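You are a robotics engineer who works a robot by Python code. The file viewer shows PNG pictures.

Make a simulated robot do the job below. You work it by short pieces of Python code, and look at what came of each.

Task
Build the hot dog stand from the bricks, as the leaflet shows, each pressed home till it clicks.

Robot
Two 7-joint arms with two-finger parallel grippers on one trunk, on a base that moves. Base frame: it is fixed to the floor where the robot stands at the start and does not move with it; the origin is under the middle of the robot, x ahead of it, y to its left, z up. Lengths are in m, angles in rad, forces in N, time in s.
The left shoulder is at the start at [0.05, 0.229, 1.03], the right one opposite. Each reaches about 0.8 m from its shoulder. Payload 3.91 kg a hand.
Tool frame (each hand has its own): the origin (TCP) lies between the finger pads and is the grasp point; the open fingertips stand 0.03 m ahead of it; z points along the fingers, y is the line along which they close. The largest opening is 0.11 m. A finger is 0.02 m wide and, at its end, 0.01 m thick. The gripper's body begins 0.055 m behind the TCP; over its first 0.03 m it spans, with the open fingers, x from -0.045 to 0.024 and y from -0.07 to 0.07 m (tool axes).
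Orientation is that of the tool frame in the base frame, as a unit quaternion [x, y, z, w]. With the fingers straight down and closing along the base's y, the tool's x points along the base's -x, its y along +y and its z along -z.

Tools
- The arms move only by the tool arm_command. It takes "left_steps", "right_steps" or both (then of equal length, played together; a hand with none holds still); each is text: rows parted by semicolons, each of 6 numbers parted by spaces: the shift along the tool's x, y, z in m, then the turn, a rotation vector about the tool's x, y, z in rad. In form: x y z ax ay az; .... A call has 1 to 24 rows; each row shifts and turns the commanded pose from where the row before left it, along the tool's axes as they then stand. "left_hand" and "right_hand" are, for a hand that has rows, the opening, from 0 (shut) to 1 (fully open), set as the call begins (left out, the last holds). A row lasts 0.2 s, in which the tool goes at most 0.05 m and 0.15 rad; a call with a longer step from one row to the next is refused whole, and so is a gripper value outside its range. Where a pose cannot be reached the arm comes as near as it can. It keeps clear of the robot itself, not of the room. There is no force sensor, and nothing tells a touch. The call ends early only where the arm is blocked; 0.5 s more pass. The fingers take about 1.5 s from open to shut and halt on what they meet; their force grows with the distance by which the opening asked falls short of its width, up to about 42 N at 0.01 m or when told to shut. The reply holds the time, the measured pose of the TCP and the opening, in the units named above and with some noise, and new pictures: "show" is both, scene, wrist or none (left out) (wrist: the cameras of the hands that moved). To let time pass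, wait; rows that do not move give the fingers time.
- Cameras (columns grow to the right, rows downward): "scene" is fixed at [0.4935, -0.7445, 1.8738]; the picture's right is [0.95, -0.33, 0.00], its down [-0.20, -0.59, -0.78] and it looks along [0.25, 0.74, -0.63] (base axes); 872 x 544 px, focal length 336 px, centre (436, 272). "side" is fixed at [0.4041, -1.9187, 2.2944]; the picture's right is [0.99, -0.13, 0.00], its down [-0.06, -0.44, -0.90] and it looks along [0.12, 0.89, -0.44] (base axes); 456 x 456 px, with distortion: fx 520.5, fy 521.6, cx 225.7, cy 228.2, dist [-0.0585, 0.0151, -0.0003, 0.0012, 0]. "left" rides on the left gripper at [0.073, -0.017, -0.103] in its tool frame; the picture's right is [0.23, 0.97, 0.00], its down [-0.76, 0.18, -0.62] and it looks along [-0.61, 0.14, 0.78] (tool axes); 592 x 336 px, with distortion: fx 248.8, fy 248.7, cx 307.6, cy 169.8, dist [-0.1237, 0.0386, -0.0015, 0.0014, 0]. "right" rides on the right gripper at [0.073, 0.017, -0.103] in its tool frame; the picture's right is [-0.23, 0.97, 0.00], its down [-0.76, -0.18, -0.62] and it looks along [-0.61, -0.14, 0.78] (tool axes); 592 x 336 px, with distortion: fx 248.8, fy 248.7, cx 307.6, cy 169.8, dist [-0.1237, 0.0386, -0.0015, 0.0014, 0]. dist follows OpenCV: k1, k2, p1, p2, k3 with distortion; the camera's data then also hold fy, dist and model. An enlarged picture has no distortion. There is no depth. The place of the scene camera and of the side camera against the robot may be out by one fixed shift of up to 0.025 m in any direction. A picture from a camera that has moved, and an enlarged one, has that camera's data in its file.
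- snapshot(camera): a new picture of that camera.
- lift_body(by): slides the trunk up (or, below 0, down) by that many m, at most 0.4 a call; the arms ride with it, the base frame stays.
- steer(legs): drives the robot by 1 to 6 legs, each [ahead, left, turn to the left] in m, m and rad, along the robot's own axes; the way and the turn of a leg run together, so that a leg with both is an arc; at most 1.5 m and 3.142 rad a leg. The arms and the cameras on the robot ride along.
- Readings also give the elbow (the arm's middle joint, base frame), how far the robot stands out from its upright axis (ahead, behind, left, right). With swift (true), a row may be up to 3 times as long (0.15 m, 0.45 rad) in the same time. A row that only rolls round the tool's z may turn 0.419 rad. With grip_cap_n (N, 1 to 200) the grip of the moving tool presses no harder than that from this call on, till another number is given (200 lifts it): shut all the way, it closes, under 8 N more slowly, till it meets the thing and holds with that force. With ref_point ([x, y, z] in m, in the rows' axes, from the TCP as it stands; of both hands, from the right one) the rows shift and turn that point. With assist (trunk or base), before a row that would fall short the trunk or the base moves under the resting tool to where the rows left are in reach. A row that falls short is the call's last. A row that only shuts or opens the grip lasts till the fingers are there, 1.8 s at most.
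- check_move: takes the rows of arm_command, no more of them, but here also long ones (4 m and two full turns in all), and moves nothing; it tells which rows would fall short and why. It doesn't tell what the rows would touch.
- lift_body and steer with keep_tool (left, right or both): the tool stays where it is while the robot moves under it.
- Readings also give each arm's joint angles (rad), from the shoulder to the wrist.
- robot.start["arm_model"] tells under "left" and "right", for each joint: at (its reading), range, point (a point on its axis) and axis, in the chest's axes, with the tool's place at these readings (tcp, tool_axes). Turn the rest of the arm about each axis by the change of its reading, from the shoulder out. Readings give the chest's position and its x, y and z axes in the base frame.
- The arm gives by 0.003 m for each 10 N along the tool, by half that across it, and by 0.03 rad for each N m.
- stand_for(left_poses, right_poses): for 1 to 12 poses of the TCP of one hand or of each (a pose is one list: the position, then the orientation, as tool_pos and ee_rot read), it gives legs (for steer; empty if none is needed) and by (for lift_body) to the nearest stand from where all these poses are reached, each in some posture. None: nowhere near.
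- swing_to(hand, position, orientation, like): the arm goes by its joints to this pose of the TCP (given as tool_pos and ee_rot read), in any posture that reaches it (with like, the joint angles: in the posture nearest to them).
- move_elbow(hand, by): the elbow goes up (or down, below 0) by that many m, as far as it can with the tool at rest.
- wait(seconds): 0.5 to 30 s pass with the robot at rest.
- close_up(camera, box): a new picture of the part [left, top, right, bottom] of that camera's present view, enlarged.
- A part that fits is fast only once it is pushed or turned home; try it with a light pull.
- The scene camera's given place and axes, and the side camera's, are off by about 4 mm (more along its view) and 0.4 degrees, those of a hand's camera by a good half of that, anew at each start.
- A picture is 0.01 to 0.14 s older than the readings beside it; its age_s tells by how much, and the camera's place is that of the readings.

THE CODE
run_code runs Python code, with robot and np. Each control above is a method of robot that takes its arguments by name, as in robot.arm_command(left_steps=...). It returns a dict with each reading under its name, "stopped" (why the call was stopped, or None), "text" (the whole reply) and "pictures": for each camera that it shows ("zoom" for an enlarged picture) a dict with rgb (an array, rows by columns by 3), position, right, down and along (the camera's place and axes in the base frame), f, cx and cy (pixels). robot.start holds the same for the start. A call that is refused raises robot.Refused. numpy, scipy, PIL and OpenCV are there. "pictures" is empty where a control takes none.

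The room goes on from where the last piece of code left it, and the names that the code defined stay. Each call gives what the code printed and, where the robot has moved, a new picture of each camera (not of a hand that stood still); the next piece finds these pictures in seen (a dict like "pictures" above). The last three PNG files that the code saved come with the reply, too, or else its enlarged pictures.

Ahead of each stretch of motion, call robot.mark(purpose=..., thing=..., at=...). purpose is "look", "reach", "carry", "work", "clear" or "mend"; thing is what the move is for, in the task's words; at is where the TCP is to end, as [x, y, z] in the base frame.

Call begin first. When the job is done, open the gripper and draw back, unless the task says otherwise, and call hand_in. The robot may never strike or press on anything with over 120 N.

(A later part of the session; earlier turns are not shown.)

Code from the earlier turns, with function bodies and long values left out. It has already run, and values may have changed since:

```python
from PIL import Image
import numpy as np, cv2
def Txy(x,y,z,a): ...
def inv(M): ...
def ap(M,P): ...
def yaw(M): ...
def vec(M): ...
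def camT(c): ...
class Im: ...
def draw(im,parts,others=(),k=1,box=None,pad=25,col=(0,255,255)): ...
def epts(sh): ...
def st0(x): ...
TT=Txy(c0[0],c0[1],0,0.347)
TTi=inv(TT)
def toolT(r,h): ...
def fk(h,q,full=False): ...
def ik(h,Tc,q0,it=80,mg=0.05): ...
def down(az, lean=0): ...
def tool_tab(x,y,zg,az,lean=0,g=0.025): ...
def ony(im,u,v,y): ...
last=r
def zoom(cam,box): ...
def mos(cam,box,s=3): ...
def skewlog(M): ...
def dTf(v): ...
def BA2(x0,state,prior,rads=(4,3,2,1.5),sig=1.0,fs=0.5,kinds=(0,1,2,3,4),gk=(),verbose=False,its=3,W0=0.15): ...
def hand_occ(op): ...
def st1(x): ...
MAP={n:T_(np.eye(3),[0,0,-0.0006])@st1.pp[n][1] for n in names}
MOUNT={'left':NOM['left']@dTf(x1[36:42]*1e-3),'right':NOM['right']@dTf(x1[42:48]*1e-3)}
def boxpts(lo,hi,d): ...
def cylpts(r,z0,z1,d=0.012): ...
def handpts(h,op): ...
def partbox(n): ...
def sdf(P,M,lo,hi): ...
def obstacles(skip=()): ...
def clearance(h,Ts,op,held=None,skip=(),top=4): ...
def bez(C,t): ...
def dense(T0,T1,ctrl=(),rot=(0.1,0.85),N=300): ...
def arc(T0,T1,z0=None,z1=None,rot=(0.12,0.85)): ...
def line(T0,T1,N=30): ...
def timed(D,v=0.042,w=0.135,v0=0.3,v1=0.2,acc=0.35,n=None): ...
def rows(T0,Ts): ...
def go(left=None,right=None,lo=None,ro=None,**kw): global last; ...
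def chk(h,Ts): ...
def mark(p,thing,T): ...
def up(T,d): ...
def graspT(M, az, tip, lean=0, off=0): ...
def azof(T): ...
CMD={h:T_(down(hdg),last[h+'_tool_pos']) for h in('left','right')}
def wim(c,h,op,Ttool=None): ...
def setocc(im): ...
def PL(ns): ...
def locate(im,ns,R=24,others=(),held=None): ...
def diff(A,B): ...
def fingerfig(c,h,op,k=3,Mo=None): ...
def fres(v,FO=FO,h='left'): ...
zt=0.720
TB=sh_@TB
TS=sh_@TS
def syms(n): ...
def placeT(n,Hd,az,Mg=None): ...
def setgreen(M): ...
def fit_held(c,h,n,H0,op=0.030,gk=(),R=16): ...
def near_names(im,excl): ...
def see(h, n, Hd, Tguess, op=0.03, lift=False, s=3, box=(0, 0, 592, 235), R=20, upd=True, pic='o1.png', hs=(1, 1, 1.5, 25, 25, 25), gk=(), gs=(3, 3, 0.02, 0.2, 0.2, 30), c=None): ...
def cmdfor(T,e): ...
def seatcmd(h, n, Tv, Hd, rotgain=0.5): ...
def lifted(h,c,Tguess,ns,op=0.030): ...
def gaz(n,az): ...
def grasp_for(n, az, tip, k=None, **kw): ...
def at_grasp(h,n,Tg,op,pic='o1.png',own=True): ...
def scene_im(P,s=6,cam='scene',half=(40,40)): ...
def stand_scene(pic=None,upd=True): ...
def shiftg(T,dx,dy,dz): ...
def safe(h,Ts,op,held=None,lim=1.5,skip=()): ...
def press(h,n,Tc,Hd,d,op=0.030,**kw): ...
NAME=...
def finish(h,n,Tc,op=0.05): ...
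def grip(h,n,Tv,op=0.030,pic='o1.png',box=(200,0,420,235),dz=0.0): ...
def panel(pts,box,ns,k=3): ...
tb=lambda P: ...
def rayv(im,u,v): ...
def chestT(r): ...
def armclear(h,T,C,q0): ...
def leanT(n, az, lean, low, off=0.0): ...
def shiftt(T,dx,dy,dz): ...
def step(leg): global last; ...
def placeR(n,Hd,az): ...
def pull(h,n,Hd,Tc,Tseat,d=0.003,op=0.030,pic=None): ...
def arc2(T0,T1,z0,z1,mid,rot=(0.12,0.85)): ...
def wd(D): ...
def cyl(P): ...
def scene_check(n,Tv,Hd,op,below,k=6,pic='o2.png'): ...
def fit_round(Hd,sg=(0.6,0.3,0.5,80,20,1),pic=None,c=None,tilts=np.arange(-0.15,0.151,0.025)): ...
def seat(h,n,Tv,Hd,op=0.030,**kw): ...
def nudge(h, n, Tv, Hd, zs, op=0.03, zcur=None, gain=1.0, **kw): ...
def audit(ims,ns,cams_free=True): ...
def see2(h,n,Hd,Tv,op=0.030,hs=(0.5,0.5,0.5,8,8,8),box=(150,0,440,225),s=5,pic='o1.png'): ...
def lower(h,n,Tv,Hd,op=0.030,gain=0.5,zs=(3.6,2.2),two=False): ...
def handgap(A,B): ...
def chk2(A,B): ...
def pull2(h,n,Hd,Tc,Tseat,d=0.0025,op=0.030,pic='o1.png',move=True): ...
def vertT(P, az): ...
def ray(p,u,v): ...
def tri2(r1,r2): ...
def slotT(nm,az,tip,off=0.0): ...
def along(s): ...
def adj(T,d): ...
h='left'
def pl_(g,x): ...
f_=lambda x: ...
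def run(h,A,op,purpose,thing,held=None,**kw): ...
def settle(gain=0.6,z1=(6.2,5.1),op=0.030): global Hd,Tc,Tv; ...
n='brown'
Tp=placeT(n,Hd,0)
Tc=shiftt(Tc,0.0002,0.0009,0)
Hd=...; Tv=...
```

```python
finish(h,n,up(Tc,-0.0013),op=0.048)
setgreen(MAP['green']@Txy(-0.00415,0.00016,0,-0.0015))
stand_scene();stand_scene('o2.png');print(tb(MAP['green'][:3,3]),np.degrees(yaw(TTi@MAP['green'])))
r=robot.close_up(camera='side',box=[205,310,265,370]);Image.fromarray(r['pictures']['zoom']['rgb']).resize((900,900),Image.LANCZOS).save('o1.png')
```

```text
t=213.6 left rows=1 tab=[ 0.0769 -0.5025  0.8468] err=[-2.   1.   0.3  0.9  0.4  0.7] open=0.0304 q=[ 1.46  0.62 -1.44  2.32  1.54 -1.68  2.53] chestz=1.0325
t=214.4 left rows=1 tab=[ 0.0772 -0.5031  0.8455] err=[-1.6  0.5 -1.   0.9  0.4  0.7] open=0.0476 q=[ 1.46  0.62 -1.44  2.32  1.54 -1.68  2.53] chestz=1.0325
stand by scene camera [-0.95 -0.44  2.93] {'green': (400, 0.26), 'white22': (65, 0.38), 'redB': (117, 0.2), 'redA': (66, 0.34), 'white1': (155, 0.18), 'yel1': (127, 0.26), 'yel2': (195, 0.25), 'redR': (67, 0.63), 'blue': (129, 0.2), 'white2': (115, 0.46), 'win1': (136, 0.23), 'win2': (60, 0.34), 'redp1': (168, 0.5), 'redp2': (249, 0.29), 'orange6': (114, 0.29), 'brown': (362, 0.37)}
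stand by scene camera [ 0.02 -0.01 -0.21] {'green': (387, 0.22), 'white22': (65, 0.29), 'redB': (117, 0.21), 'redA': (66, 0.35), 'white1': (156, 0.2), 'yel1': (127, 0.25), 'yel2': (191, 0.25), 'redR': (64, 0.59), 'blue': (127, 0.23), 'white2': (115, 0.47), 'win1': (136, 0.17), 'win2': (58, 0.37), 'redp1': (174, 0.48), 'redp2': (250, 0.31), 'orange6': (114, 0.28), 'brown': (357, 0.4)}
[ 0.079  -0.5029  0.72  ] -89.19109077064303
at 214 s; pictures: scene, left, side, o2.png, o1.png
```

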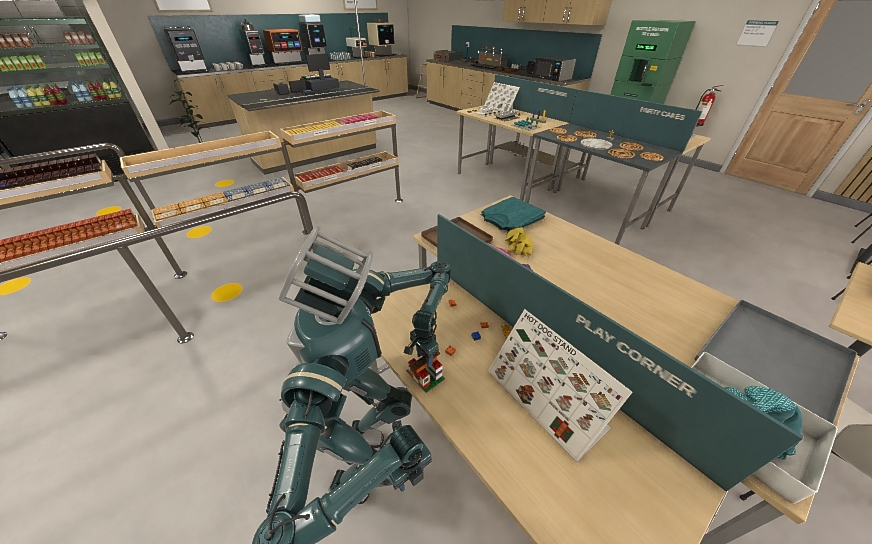

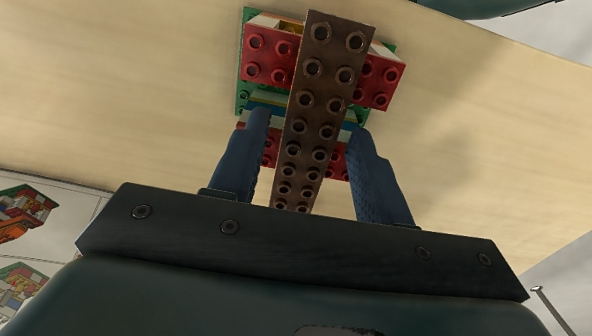

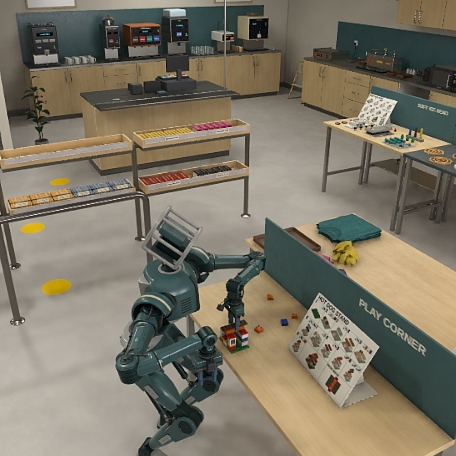

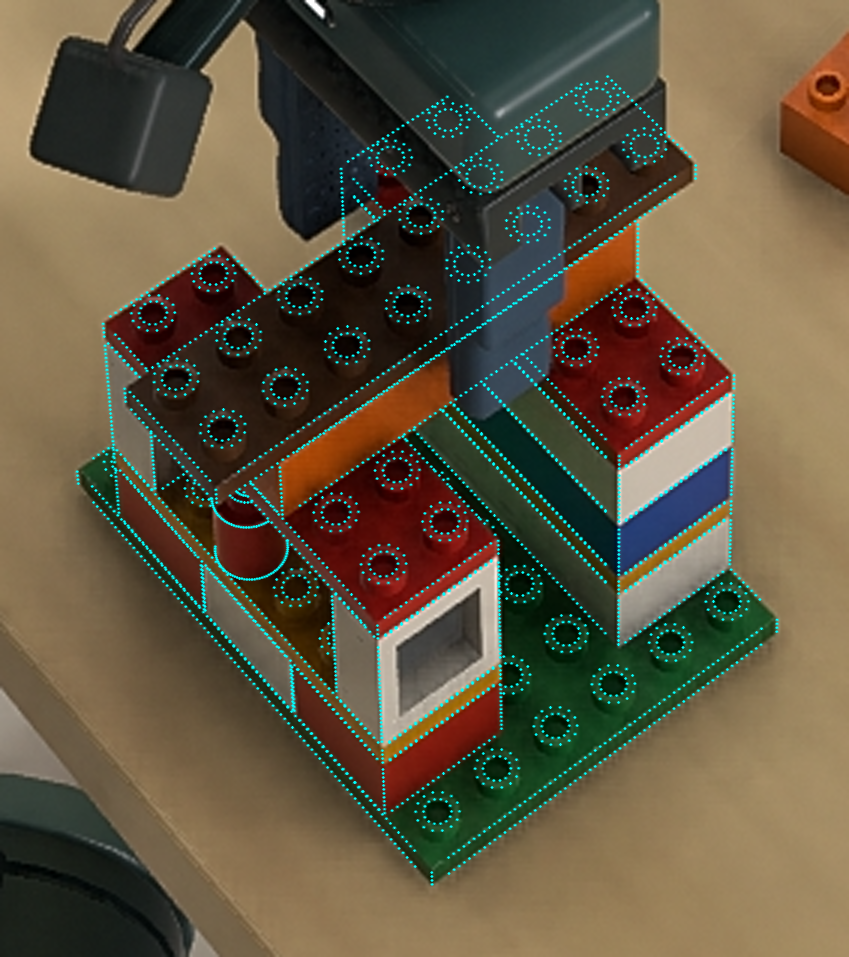

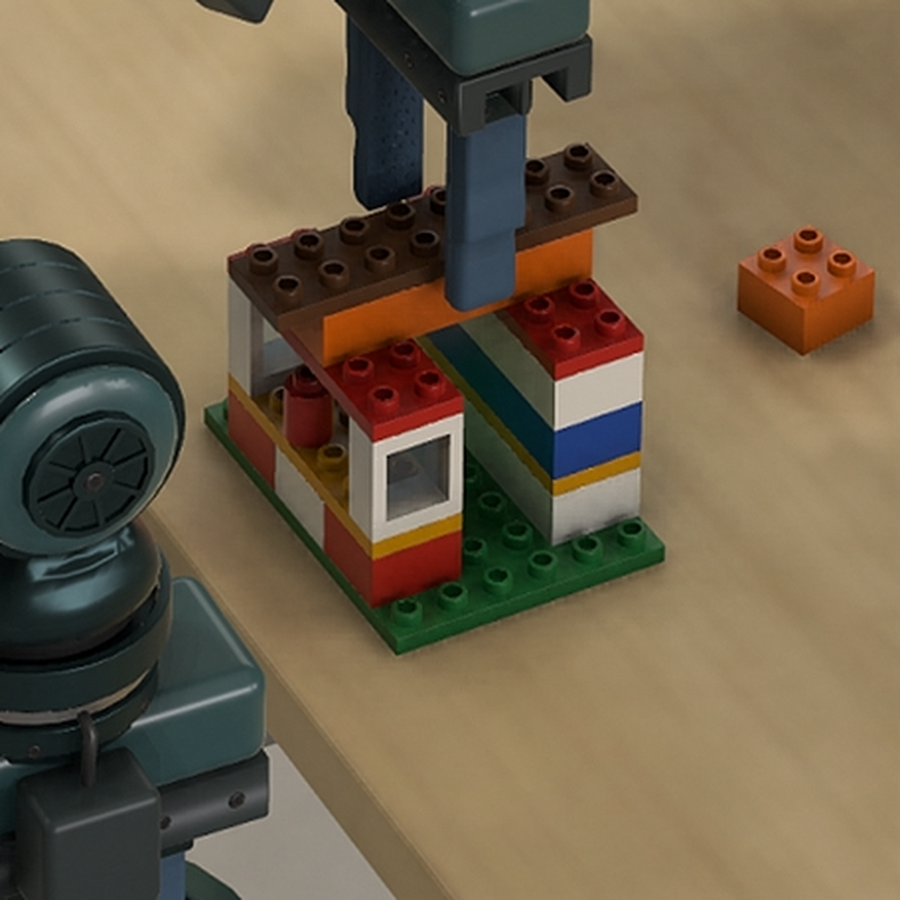

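```python
n='yel3'
for lean,off in[(0,0.033),(0,0.036),(-2,0.034),(-3,0.033)]:
    T=leanT(n,-119.9,lean,0.003,off);print(lean,off,np.round(wd([T]),4),[(c[0],c[1][0]) for c in clearance('left',[T],0.046,top=7) if c[0][1] not in('table','yel3')])
Tg=graspT(MAP[n],round((-120-np.degrees(yaw(TTi@MAP[n])))/180)*180,0.0035,0,0.035);print(tb(Tg[:3,3]),azof(Tg))
P0=CMD[h][:3,3];a=P0+[0,0,0.085];b=ap(TT,tb(Tg[:3,3])+[-0.002,0.003,0.075]);m=ap(TT,[0.33,-0.49,0.88])
D=dense(CMD[h],Tg,[a,a,m,b,b],(0.12,0.8));A=timed(D);print(len(A),np.round(wd(A),3))
print(clearance(h,D[::5]+[Tg],0.046,top=9))
q=np.array(last['left_joint angles']);C=chestT(last)
for T in A:
    q,e,d,cl=armclear(h,T,C,q);print(np.round(tb(T[:3,3]),3),round(azof(T)),np.round(q,2),round(e,4),cl)
print(robot.check_move(left_steps=rows(CMD[h],A))['text'])
```

```text
0 0.033 [0.6005] [(('body', 'divider'), 5.2), (('wrist', 'divider'), 13.0), (('cam', 'divider'), 14.4), (('wrist', 'leaflet'), 14.6), (('finger', 'divider'), 24.5)]
0 0.036 [0.6009] [(('body', 'divider'), 6.7), (('wrist', 'leaflet'), 11.8), (('wrist', 'divider'), 14.4), (('cam', 'divider'), 15.9), (('finger', 'divider'), 26.0)]
-2 0.034 [0.6016] [(('wrist', 'leaflet'), 6.9), (('body', 'divider'), 7.2), (('wrist', 'divider'), 16.8), (('cam', 'divider'), 17.1), (('finger', 'divider'), 26.2)]
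-3 0.033 [0.6021] [(('wrist', 'leaflet'), 5.5), (('body', 'divider'), 7.5), (('cam', 'divider'), 17.7), (('wrist', 'divider'), 18.0), (('finger', 'divider'), 26.3)]
[ 0.4773 -0.594   0.7535] -119.8582636692935
21 [0.283 0.289 0.296 0.304 0.314 0.327 0.341 0.357 0.375 0.395 0.415 0.437 0.459 0.482 0.506 0.529 0.553 0.576 0.593 0.598 0.601]
[(('finger', 'table'), (3.5, 60)), (('body', 'divider'), (6.2, 60)), (('finger', 'orange6'), (6.4, 0)), (('finger', 'brown'), (6.4, 0)), (('finger', 'yel3'), (6.7, 59)), (('wrist', 'leaflet'), (10.6, 58)), (('wrist', 'divider'), (13.9, 60)), (('cam', 'divider'), (15.5, 60)), (('finger', 'redp2'), (16.3, 0))]
[ 0.079 -0.504  0.866] 1 [ 1.49  0.62 -1.4   2.31  1.61 -1.71  2.52] 0.0 [(('fore', 'brown'), 176)]
[ 0.088 -0.503  0.894] -1 [ 1.55  0.64 -1.35  2.29  1.7  -1.74  2.47] 0.0 [(('upper', 'divider'), 179)]
[ 0.105 -0.504  0.903] -8 [ 1.56  0.68 -1.32  2.26  1.71 -1.76  2.27] 0.0 [(('upper', 'divider'), 176)]
[ 0.125 -0.505  0.906] -16 [ 1.55  0.73 -1.31  2.23  1.71 -1.78  2.06] 0.0 [(('upper', 'divider'), 173)]
[ 0.146 -0.507  0.905] -23 [ 1.54  0.77 -1.3   2.19  1.69 -1.79  1.85] 0.0 [(('upper', 'divider'), 172)]
[ 0.169 -0.509  0.903] -31 [ 1.52  0.81 -1.3   2.15  1.67 -1.79  1.63] 0.0 [(('upper', 'divider'), 171)]
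[ 0.193 -0.512  0.899] -38 [ 1.51  0.84 -1.3   2.09  1.64 -1.79  1.4 ] 0.0 [(('upper', 'divider'), 170)]
[ 0.218 -0.515  0.895] -46 [ 1.49  0.86 -1.3   2.03  1.62 -1.78  1.18] 0.0 [(('upper', 'divider'), 170)]
[ 0.243 -0.519  0.889] -54 [ 1.48  0.88 -1.31  1.95  1.59 -1.77  0.96] 0.0 [(('upper', 'divider'), 170)]
[ 0.269 -0.524  0.884] -61 [ 1.47  0.88 -1.31  1.87  1.56 -1.76  0.74] 0.0 [(('upper', 'divider'), 170)]
[ 0.295 -0.53   0.877] -69 [ 1.47  0.88 -1.32  1.78  1.54 -1.75  0.52] 0.0 [(('fore', 'leaflet'), 159)]
[ 0.32  -0.536  0.87 ] -76 [ 1.46  0.86 -1.33  1.68  1.51 -1.73  0.3 ] 0.0 [(('fore', 'leaflet'), 136)]
[ 0.345 -0.542  0.863] -84 [ 1.46  0.84 -1.34  1.57  1.49 -1.71  0.08] 0.0 [(('fore', 'leaflet'), 113)]
[ 0.37  -0.549  0.855] -91 [ 1.46  0.81 -1.36  1.46  1.48 -1.69 -0.14] 0.0 [(('fore', 'leaflet'), 91)]
[ 0.394 -0.557  0.847] -99 [ 1.46  0.77 -1.37  1.33  1.46 -1.67 -0.36] 0.0 [(('fore', 'leaflet'), 70)]
[ 0.418 -0.565  0.838] -106 [ 1.46  0.71 -1.38  1.18  1.45 -1.64 -0.58] 0.0 [(('fore', 'leaflet'), 52)]
[ 0.44  -0.574  0.827] -114 [ 1.46  0.65 -1.39  1.02  1.43 -1.61 -0.81] 0.0 [(('fore', 'leaflet'), 38)]
[ 0.461 -0.584  0.811] -120 [ 1.45  0.56 -1.4   0.82  1.43 -1.57 -1.02] 0.0001 [(('fore', 'leaflet'), 27)]
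[ 0.474 -0.592  0.786] -120 [ 1.43  0.47 -1.41  0.63  1.42 -1.52 -1.12] 0.0001 [(('fore', 'leaflet'), 21)]
[ 0.477 -0.593  0.766] -120 [ 1.4   0.43 -1.41  0.55  1.42 -1.48 -1.16] 0.0 [(('fore', 'divider'), 24)]
[ 0.477 -0.594  0.754] -120 [ 1.38  0.41 -1.41  0.51  1.42 -1.46 -1.18] 0.0 [(('fore', 'divider'), 24)]
every row is in reach
at 214 s; pictures: scene, side
```

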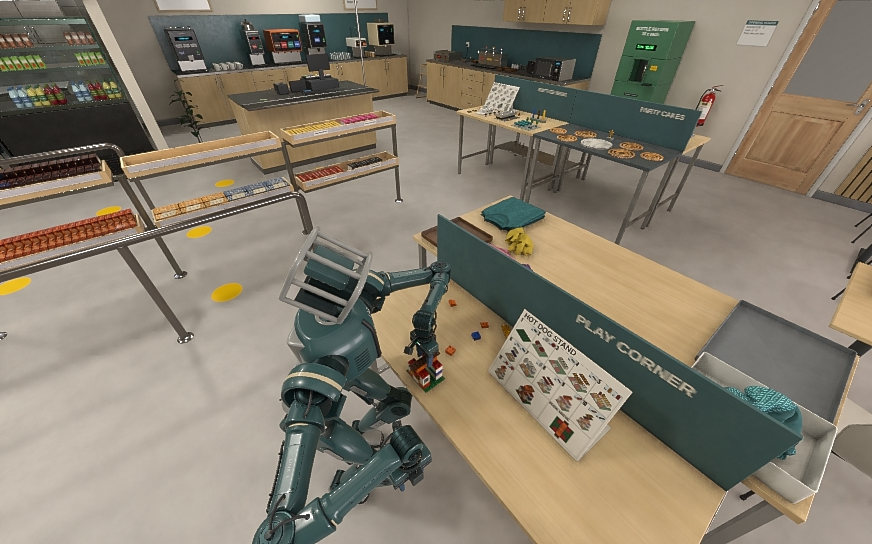

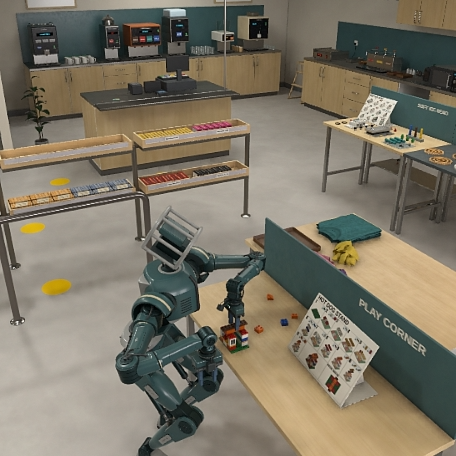

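```python
i0=int(np.argmin([abs(T[2,3]-0.800)+(1 if k<len(D)//2 else 0) for k,T in enumerate(D)]))
A=timed(D[:i0+1],v1=0.35);print(np.round(tb(A[-1][:3,3]),3),azof(A[-1]))
run(h,A,0.046,'reach',NAME[n],lo=0.046)
Tv=at_grasp(h,n,CMD[h],0.046)
print(clearance(h,[Tv],0.046,top=6))
r=robot.close_up(camera='side',box=[255,265,335,345]);Image.fromarray(r['pictures']['zoom']['rgb']).resize((900,900),Image.LANCZOS).save('o2.png')
r=robot.close_up(camera='scene',box=[460,270,570,350]);Image.fromarray(r['pictures']['zoom']['rgb']).save('o3.png')
```

```text
[ 0.47  -0.589  0.8  ] -119.85826366929354
19 [(('finger', 'brown'), (11.5, 0)), (('body', 'divider'), (13.9, 18)), (('wrist', 'leaflet'), (14.7, 18)), (('finger', 'orange6'), (17.2, 0)), (('wrist', 'divider'), (21.6, 18))]
t=218.7 left rows=19 tab=[ 0.4679 -0.5885  0.7977] err=[-1.7  0.  -2.   1.9  0.7 -5.7] open=0.0458 q=[ 1.42  0.51 -1.37  0.72  1.39 -1.56 -1.08] chestz=1.0346
locate 0.66 4.0 4.0 {'blue22': (68, 0.44), 'yel3': (491, 0.21)} sd [0.48 0.56 0.21 3.27 2.22 1.35]
 vis-target [-0.22 -0.11 -1.18 12.69  7.79 -4.28] vis-cmd [-0.22 -0.11 -1.18 12.69  7.79 -4.28] vis-read [ 1.46 -0.13  0.8  10.84  7.07  1.38]
[(('wrist', 'leaflet'), (12.5, 0)), (('body', 'divider'), (13.2, 0)), (('wrist', 'divider'), (20.2, 0)), (('cam', 'divider'), (21.9, 0)), (('finger', 'divider'), (32.9, 0)), (('body', 'leaflet'), (34.3, 0))]
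at 219 s; pictures: scene, left, side, o1.png, o2.png, o3.png
```

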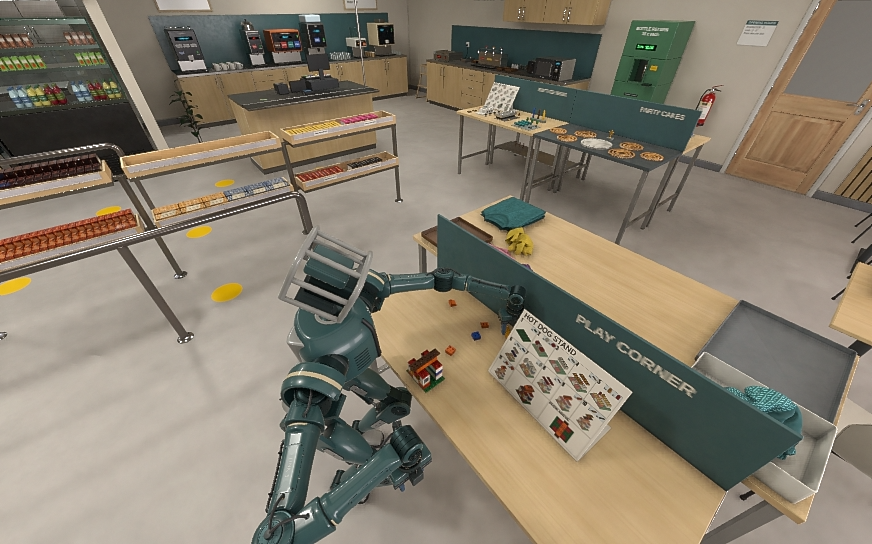

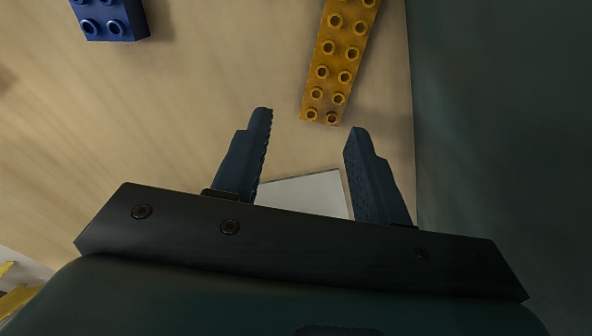

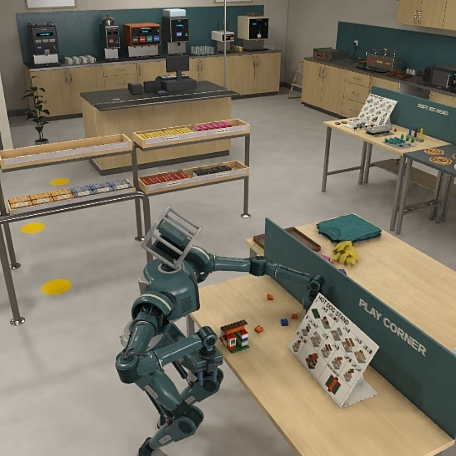

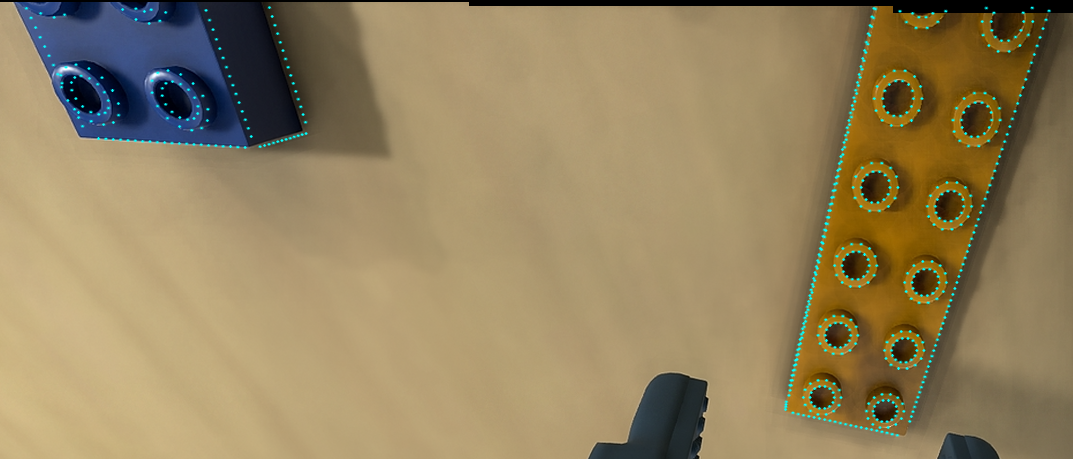

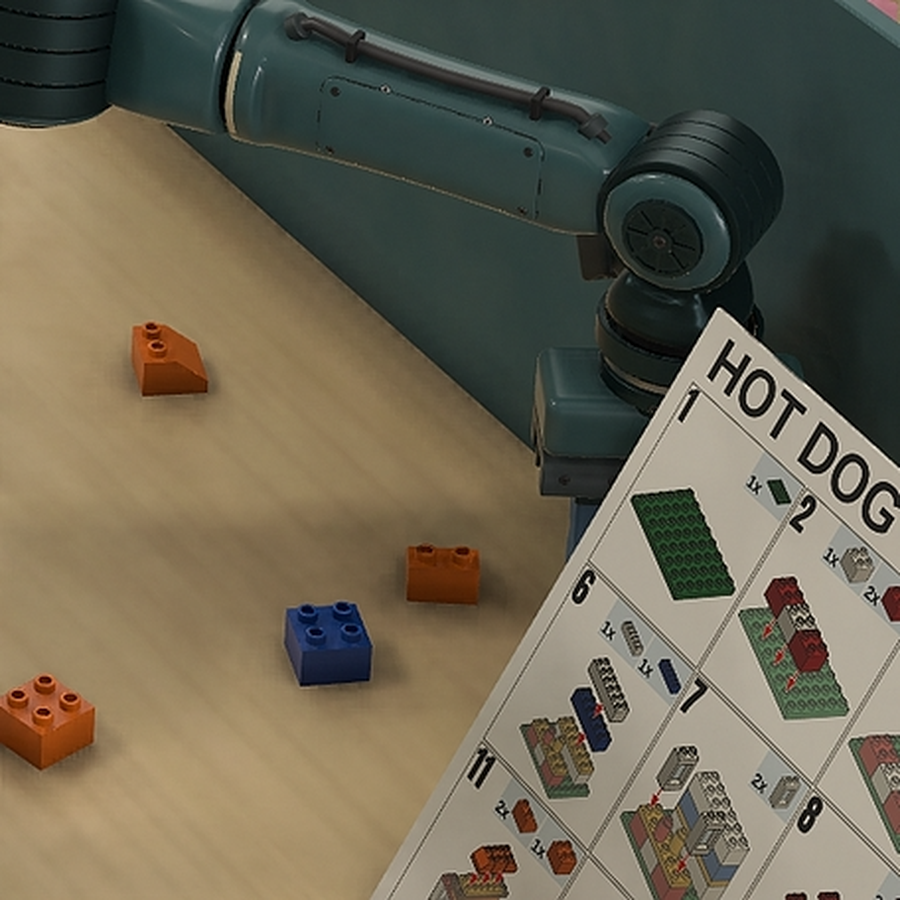

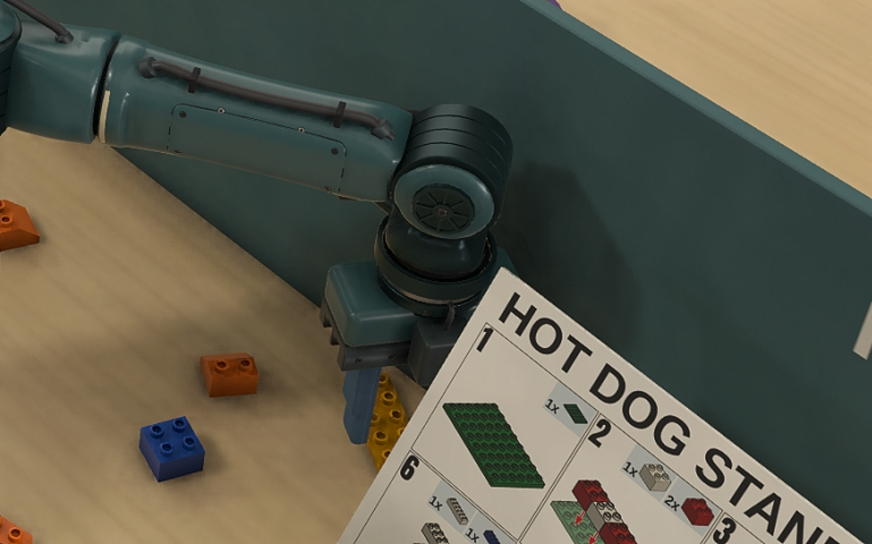

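```python
im=at_grasp.im
c=mos('left',(360,0,470,235),3);im2=wim(c,'left',0.046,Tv)
print([k for k in dir(im2) if not k.startswith('_')])
p=robot.close_up(camera='left',box=[330,0,500,235])['pictures']['zoom'];Image.fromarray(p['rgb']).save('o1.png');print(p['rgb'].shape,p['f'],p['cx'],p['cy'])
g=p['rgb'].astype(float);sc=g[...,0]-g[...,2]
Tr=toolT(last,'left')
for Tt,nm in((Tv,'vis'),(CMD['left'],'cmd')):
    Dd=Tt@MOUNT['left']@inv(camT(robot.snapshot(camera='left')['pictures']['left']))
    out=[]
    for v in range(30,300,45):
        row=sc[v-1:v+2].mean(0);u=int(np.argmin(np.diff(row[len(row)//3:])))+len(row)//3+0.5
        o,d=ray(p,u,v);o=ap(Dd,o);d=Dd[:3,:3]@d;X=o+d*(zt-o[2])/d[2];out.append(np.round(tb(X)[:2],4).tolist())
    print(nm,out)
hp=handpts('left',0.046)
def over(cam,box,T,name):
    p=robot.close_up(camera=cam,box=box)['pictures']['zoom'];I=Image.fromarray(p['rgb']);k=2 if cam=='side' else 1;I=I.resize((I.width*k,I.height*k),Image.LANCZOS)
    from PIL import ImageDraw;dr=ImageDraw.Draw(I);Tc_=(TB if cam=='scene' else TS)@np.eye(4)
    return p,I,dr,k
print(np.round(TB,4),np.round(camT(robot.snapshot(camera='scene')['pictures']['scene']),4))
```

```text
['T', 'T0', 'cx', 'cy', 'f', 'g', 'grad', 'h', 'inside', 'k', 'occ', 'onz', 'op', 'pn', 'pr', 'resp', 'rgb', 'sg']
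(335, 592, 3) 324.2 143.7 242.6
vis [[0.5258, -0.5436], [0.5162, -0.5605], [0.5025, -0.5793], [0.5437, -0.6189], [0.5436, -0.6513], [0.5435, -0.6909]]
cmd [[0.5266, -0.5445], [0.5171, -0.5614], [0.5034, -0.5805], [0.5453, -0.6207], [0.5455, -0.6538], [0.5457, -0.6945]]
[[ 0.9464 -0.2002  0.2534  0.4811]
 [-0.3229 -0.5915  0.7388 -0.7539]
 [ 0.002  -0.7811 -0.6244  1.8713]
 [ 0.      0.      0.      1.    ]] [[ 0.9456 -0.2045  0.2529  0.4935]
 [-0.3252 -0.5946  0.7353 -0.7445]
 [ 0.     -0.7776 -0.6288  1.8738]
 [ 0.      0.      0.      1.    ]]
at 219 s; pictures: o1.png
```

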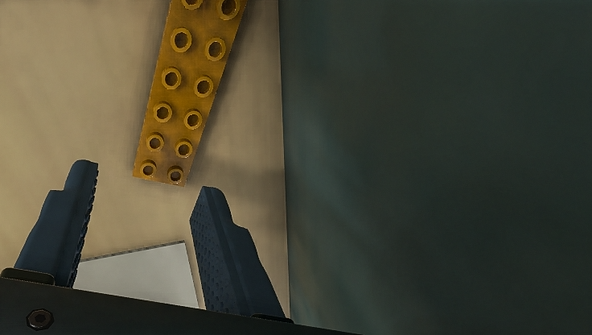

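```python
from PIL import ImageDraw
p=robot.close_up(camera='scene',box=[490,280,545,335])['pictures']['zoom'];I=Image.fromarray(p['rgb']).resize((872*2,544*2),Image.LANCZOS);dr=ImageDraw.Draw(I)
Cs=camT(robot.snapshot(camera='scene')['pictures']['scene']);Tz=TB@inv(Cs)@camT(p)
def prj(P): Q=ap(inv(Tz),P);return np.c_[Q[:,0]/Q[:,2]*p['f']+p['cx'],Q[:,1]/Q[:,2]*p['f']+p['cy']]*2
def wire(lo,hi,T,col):
    import itertools
    V=np.array(list(itertools.product(*zip(lo,hi))));U=prj(ap(T,V))
    for i in range(8):
        for j in range(i):
            if (V[i]!=V[j]).sum()==1: dr.line([tuple(U[i]),tuple(U[j])],fill=col,width=1)
Tm=adj(CMD['left'],[0,0,-1.2,0,0,0])
wire([-0.024,-0.058,-0.122],[0.024,0.058,-0.055],Tm,(255,255,0));wire([-0.01,-0.033,-0.0],[0.01,-0.023,0.03],Tm,(0,255,255))
I.save('o1.png');B_=hp['body'];print([(np.round(B_[np.abs(B_[:,1])>0.05].min(0),3),np.round(B_[np.abs(B_[:,1])>0.05].max(0),3))])
```

```text
[(array([-0.024, -0.058, -0.115]), array([ 0.024,  0.058, -0.055]))]
at 219 s; pictures: o1.png
```

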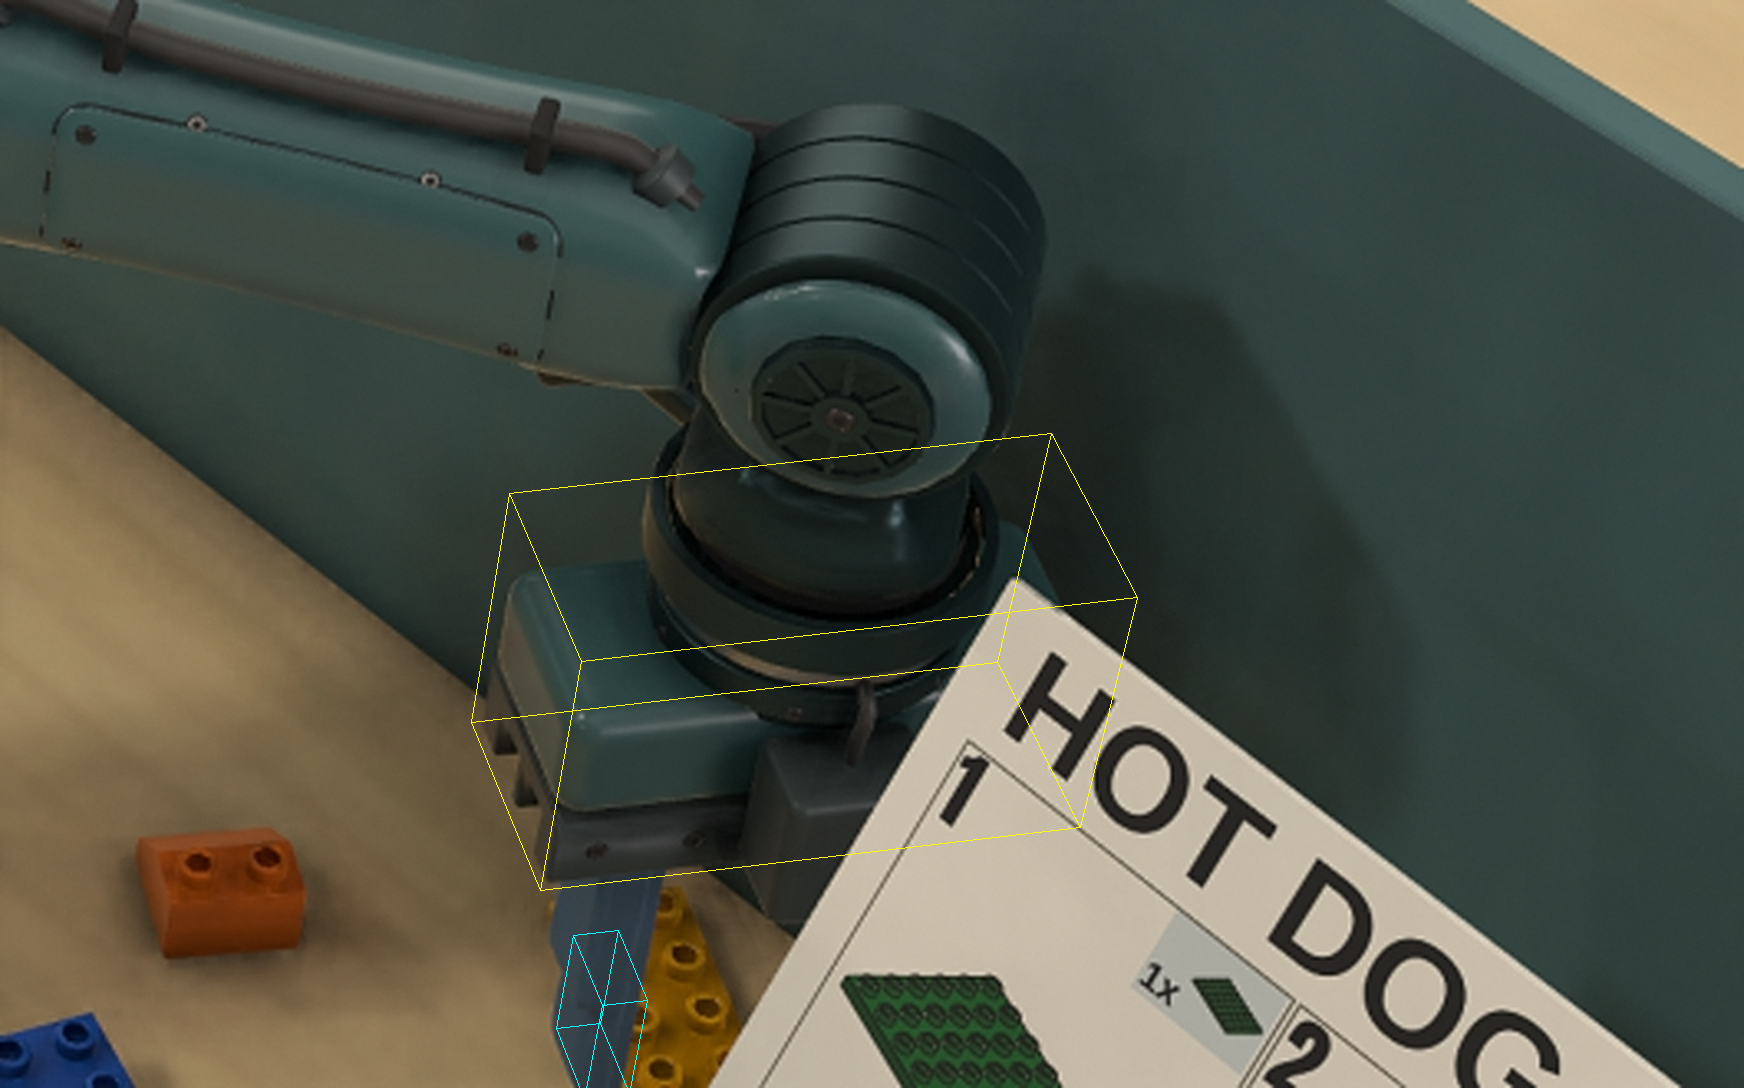

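```python
A=timed(D[i0:],v0=0.35);print(len(A),[np.round(tb(T[:3,3]),3).tolist() for T in A])
run(h,A,0.046,'reach',NAME[n])
c=mos(h,(0,0,592,235),3);im=wim(c,h,0.046,Tg);Tv=locate(im,['yel3'],others=[]);print('vis-cmd',diff(Tv,CMD[h]),'vis-read',diff(Tv,toolT(last,h)))
Image.fromarray(draw(im,PL(['yel3']))).save('o1.png')
print('tip over table',(Tv[2,3]-0.03-zt)*1e3,np.round(vec(inv(Tv)@MAP[n])*1e3,1))
```

```text
3 [[0.475, -0.592, 0.782], [0.477, -0.594, 0.765], [0.477, -0.594, 0.754]]
3 [(('finger', 'table'), (3.5, 2)), (('body', 'divider'), (6.2, 2)), (('finger', 'yel3'), (7.0, 2)), (('wrist', 'leaflet'), (10.4, 1)), (('wrist', 'divider'), (13.9, 2))]
t=219.6 left rows=3 tab=[ 0.4747 -0.5943  0.7532] err=[-2.6 -0.2 -0.3  0.   0.  -0. ] open=0.0458 q=[ 1.36  0.41 -1.36  0.52  1.37 -1.46 -1.17] chestz=1.0346
locate 0.61 4.0 -2.0 {'yel3': (468, 0.3)} sd [0.51 0.42 0.12 3.01 3.28 2.39]
vis-cmd [-1.05 -0.51 -1.    3.24  4.51 -4.71] vis-read [ 1.53 -0.28 -0.7   3.24  4.51 -4.68]
tip over table 2.5045693731040597 [  36.     0.7   32.5    7.4 3141.    -8.7]
at 220 s; pictures: scene, left, side, o1.png
```

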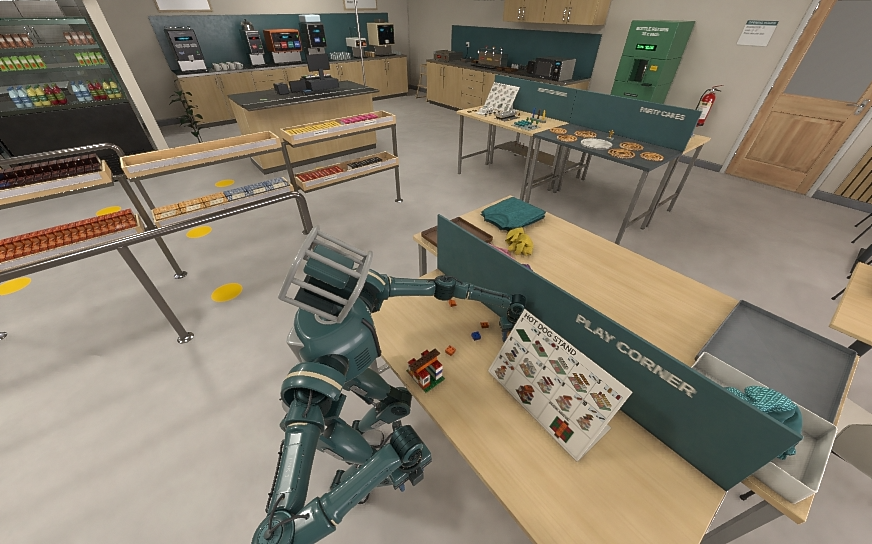

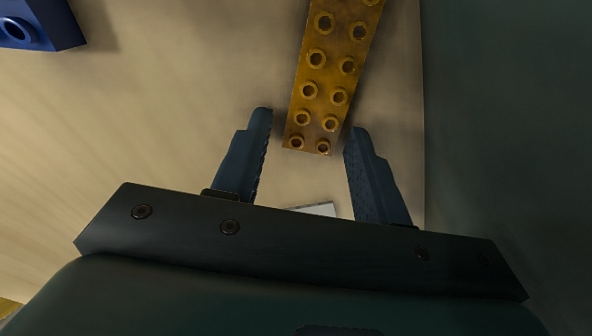

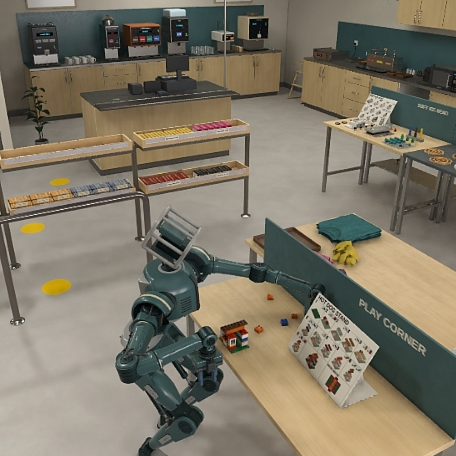

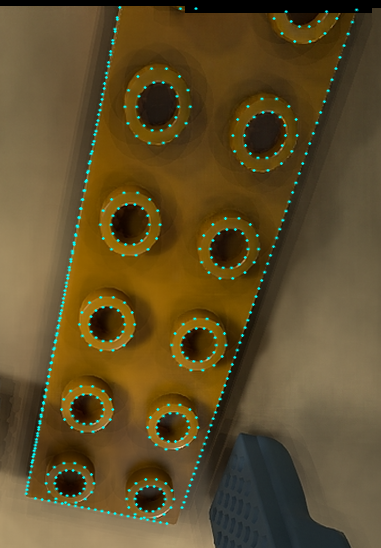

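```python
Hd=grip(h,n,Tv,pic='o2.png',dz=-0.001)
Tp=placeT(n,Hd,0);print(tb(Tp[:3,3]),azof(Tp))
T1=up(Tp,0.009);a=ap(TT,tb(CMD[h][:3,3])+[-0.002,0.003,0.08]);m=ap(TT,[0.33,-0.49,0.90]);b=T1[:3,3]+[0,0,0.075]
D=dense(CMD[h],T1,[a,a,m,b,b],(0.17,0.88));A=timed(D);print(len(A),np.round(wd(A),3))
print(clearance(h,D[3::5]+[T1],0.031,held=(n,Hd),top=10))
print(robot.check_move(left_steps=rows(CMD[h],A))['text'])
```

```text
t=220.1 left rows=2 tab=[ 0.4755 -0.5947  0.7516] err=[-1.8 -0.6 -0.9  0.   0.  -0. ] open=0.0312 q=[ 1.36  0.41 -1.36  0.52  1.37 -1.46 -1.17] chestz=1.0346
held yel3 0.64 -4.0 -2.0 {(0, 0): (413, 0.31)} pos [36.14  0.02 31.51] zaxis [    1.2    -4.6 -1000. ] xaxis [-1000.     -5.6    -1.2] sd [0.07 0.04 0.16 4.47 2.98 1.08]
 vs before grip [ -0.19  -0.63   0.01  -0.95  -0.66 -10.29]
[ 0.1152 -0.502   0.8539] 1.1285606245067428
21 [0.597 0.586 0.564 0.544 0.522 0.501 0.479 0.458 0.437 0.417 0.397 0.379 0.362 0.347 0.333 0.321 0.311 0.303 0.296 0.292 0.291]
[(('held', 'brown'), (4.7, 60)), (('held', 'table'), (5.6, 0)), (('finger', 'brown'), (6.1, 60)), (('body', 'divider'), (6.3, 0)), (('finger', 'table'), (7.2, 0)), (('wrist', 'leaflet'), (10.4, 1)), (('held', 'orange6'), (11.1, 60)), (('finger', 'orange6'), (12.5, 60)), (('held', 'divider'), (12.9, 0)), (('wrist', 'divider'), (14.0, 0))]
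every row is in reach
at 220 s; pictures: scene, left, side, o2.png
```

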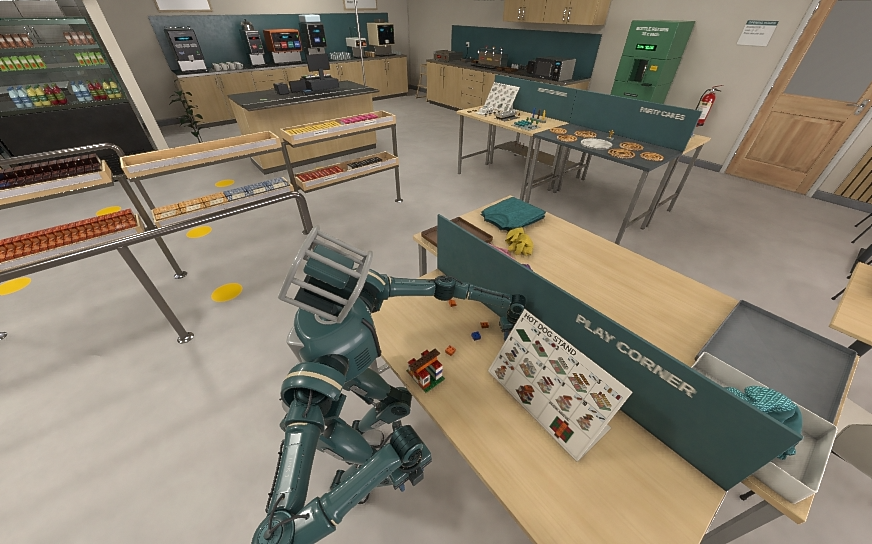

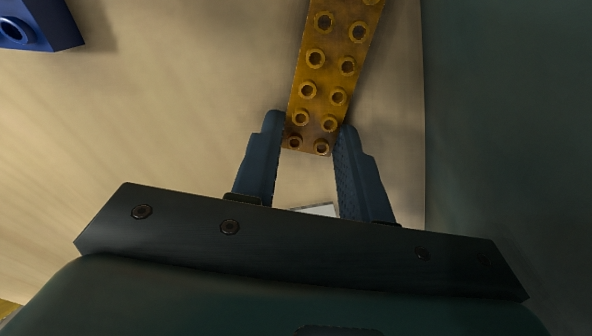

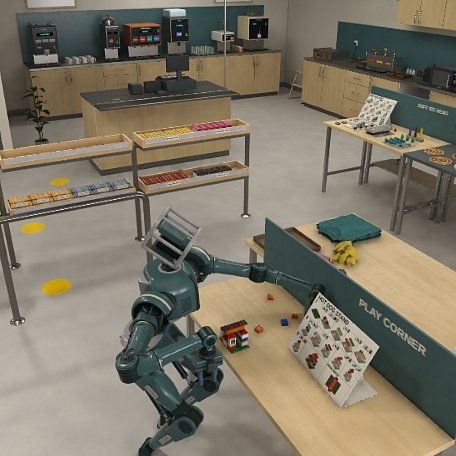

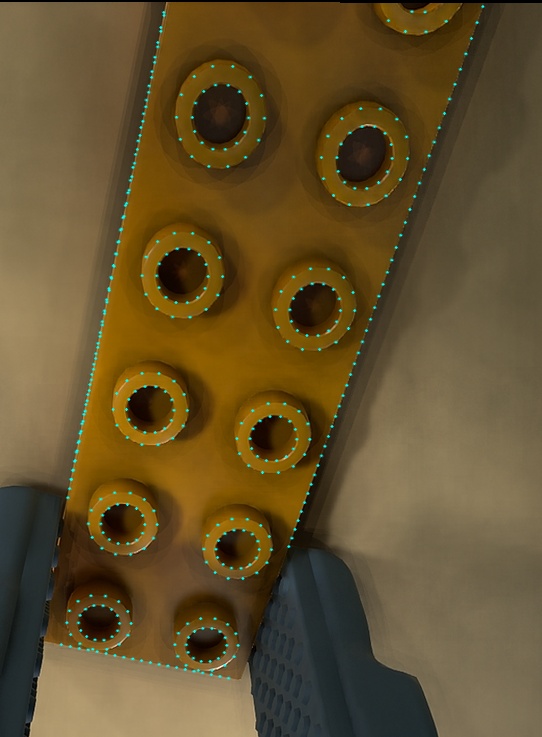

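```python
see0=see if not hasattr(see,'wrapped') else see0
def see(h,n,Hd,Tguess,**kw):
    kw.setdefault('gs',(0.15,0.15,0.02,0.2,0.2,1.0));out=see0(h,n,Hd,Tguess,**kw);return out
see.wrapped=True
T1=up(Tp,0.010);b=T1[:3,3]+[0,0,0.075]
A=timed(dense(CMD[h],T1,[a,a,m,b,b],(0.17,0.88)))
run(h,A,0.031,'carry',NAME[n],held=(n,Hd))
Tv,Hd=see(h,n,Hd,up(Tp,0.009),pic=None);print(getattr(see,'e',None))
Tv,Hd=see2(h,n,Hd,Tv,hs=(0.3,0.3,0.4,5,8,5),pic='o1.png')
```

```text
21 [(('held', 'brown'), (5.7, 20)), (('body', 'divider'), (6.9, 0)), (('finger', 'brown'), (7.1, 20)), (('wrist', 'leaflet'), (11.5, 0)), (('held', 'orange6'), (12.1, 20))]
t=224.7 left rows=21 tab=[ 0.1145 -0.4999  0.8615] err=[-0.7  2.1 -2.4  3.3  3.1 -6.8] open=0.0305 q=[ 1.48  0.73 -1.4   2.28  1.6  -1.7   2.38] chestz=1.0315
see 0.57 -8.0 0.0 0.72 0.0 1.0 {'green': (263, 0.48), 'white1': (65, 0.31), 'yel1': (51, 0.38), 'blue': (67, 0.18), 'white2': (75, 0.29), 'redp1': (245, 0.37), 'redp2': (155, 0.33), 'orange6': (92, 0.15), 'brown': (119, 0.17), 'yel3': (423, 0.28), 'orange22': (219, 0.3)}
 stand moved [ 0.06  0.12  0.    0.03  0.01 -0.41] sd [0.12 0.11 0.02 0.2  0.2  0.77] | vis-cmd [ 0.2   1.52 -1.06  1.43  5.71 -6.35] vis-read [ 0.91 -0.57  1.31 -1.84  2.57  0.48]
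 slip in hand [ 0.06 -0.02  0.22 -0.69  0.57 -0.85] | PIECE-SEAT (table axes) [-0.03  1.84  9.36  0.73  6.3  -6.79]
[-0.03  1.84  9.36  0.73  6.3  -6.79]
 both cameras: slip [ 0.08  0.04 -0.31 -2.61 -4.19 -0.85] fit (427, 0.38) (337, 0.5) | PIECE-SEAT [ 0.11  1.79  8.91 -0.49  2.25 -7.62]
at 225 s; pictures: scene, left, side, o1.png
```

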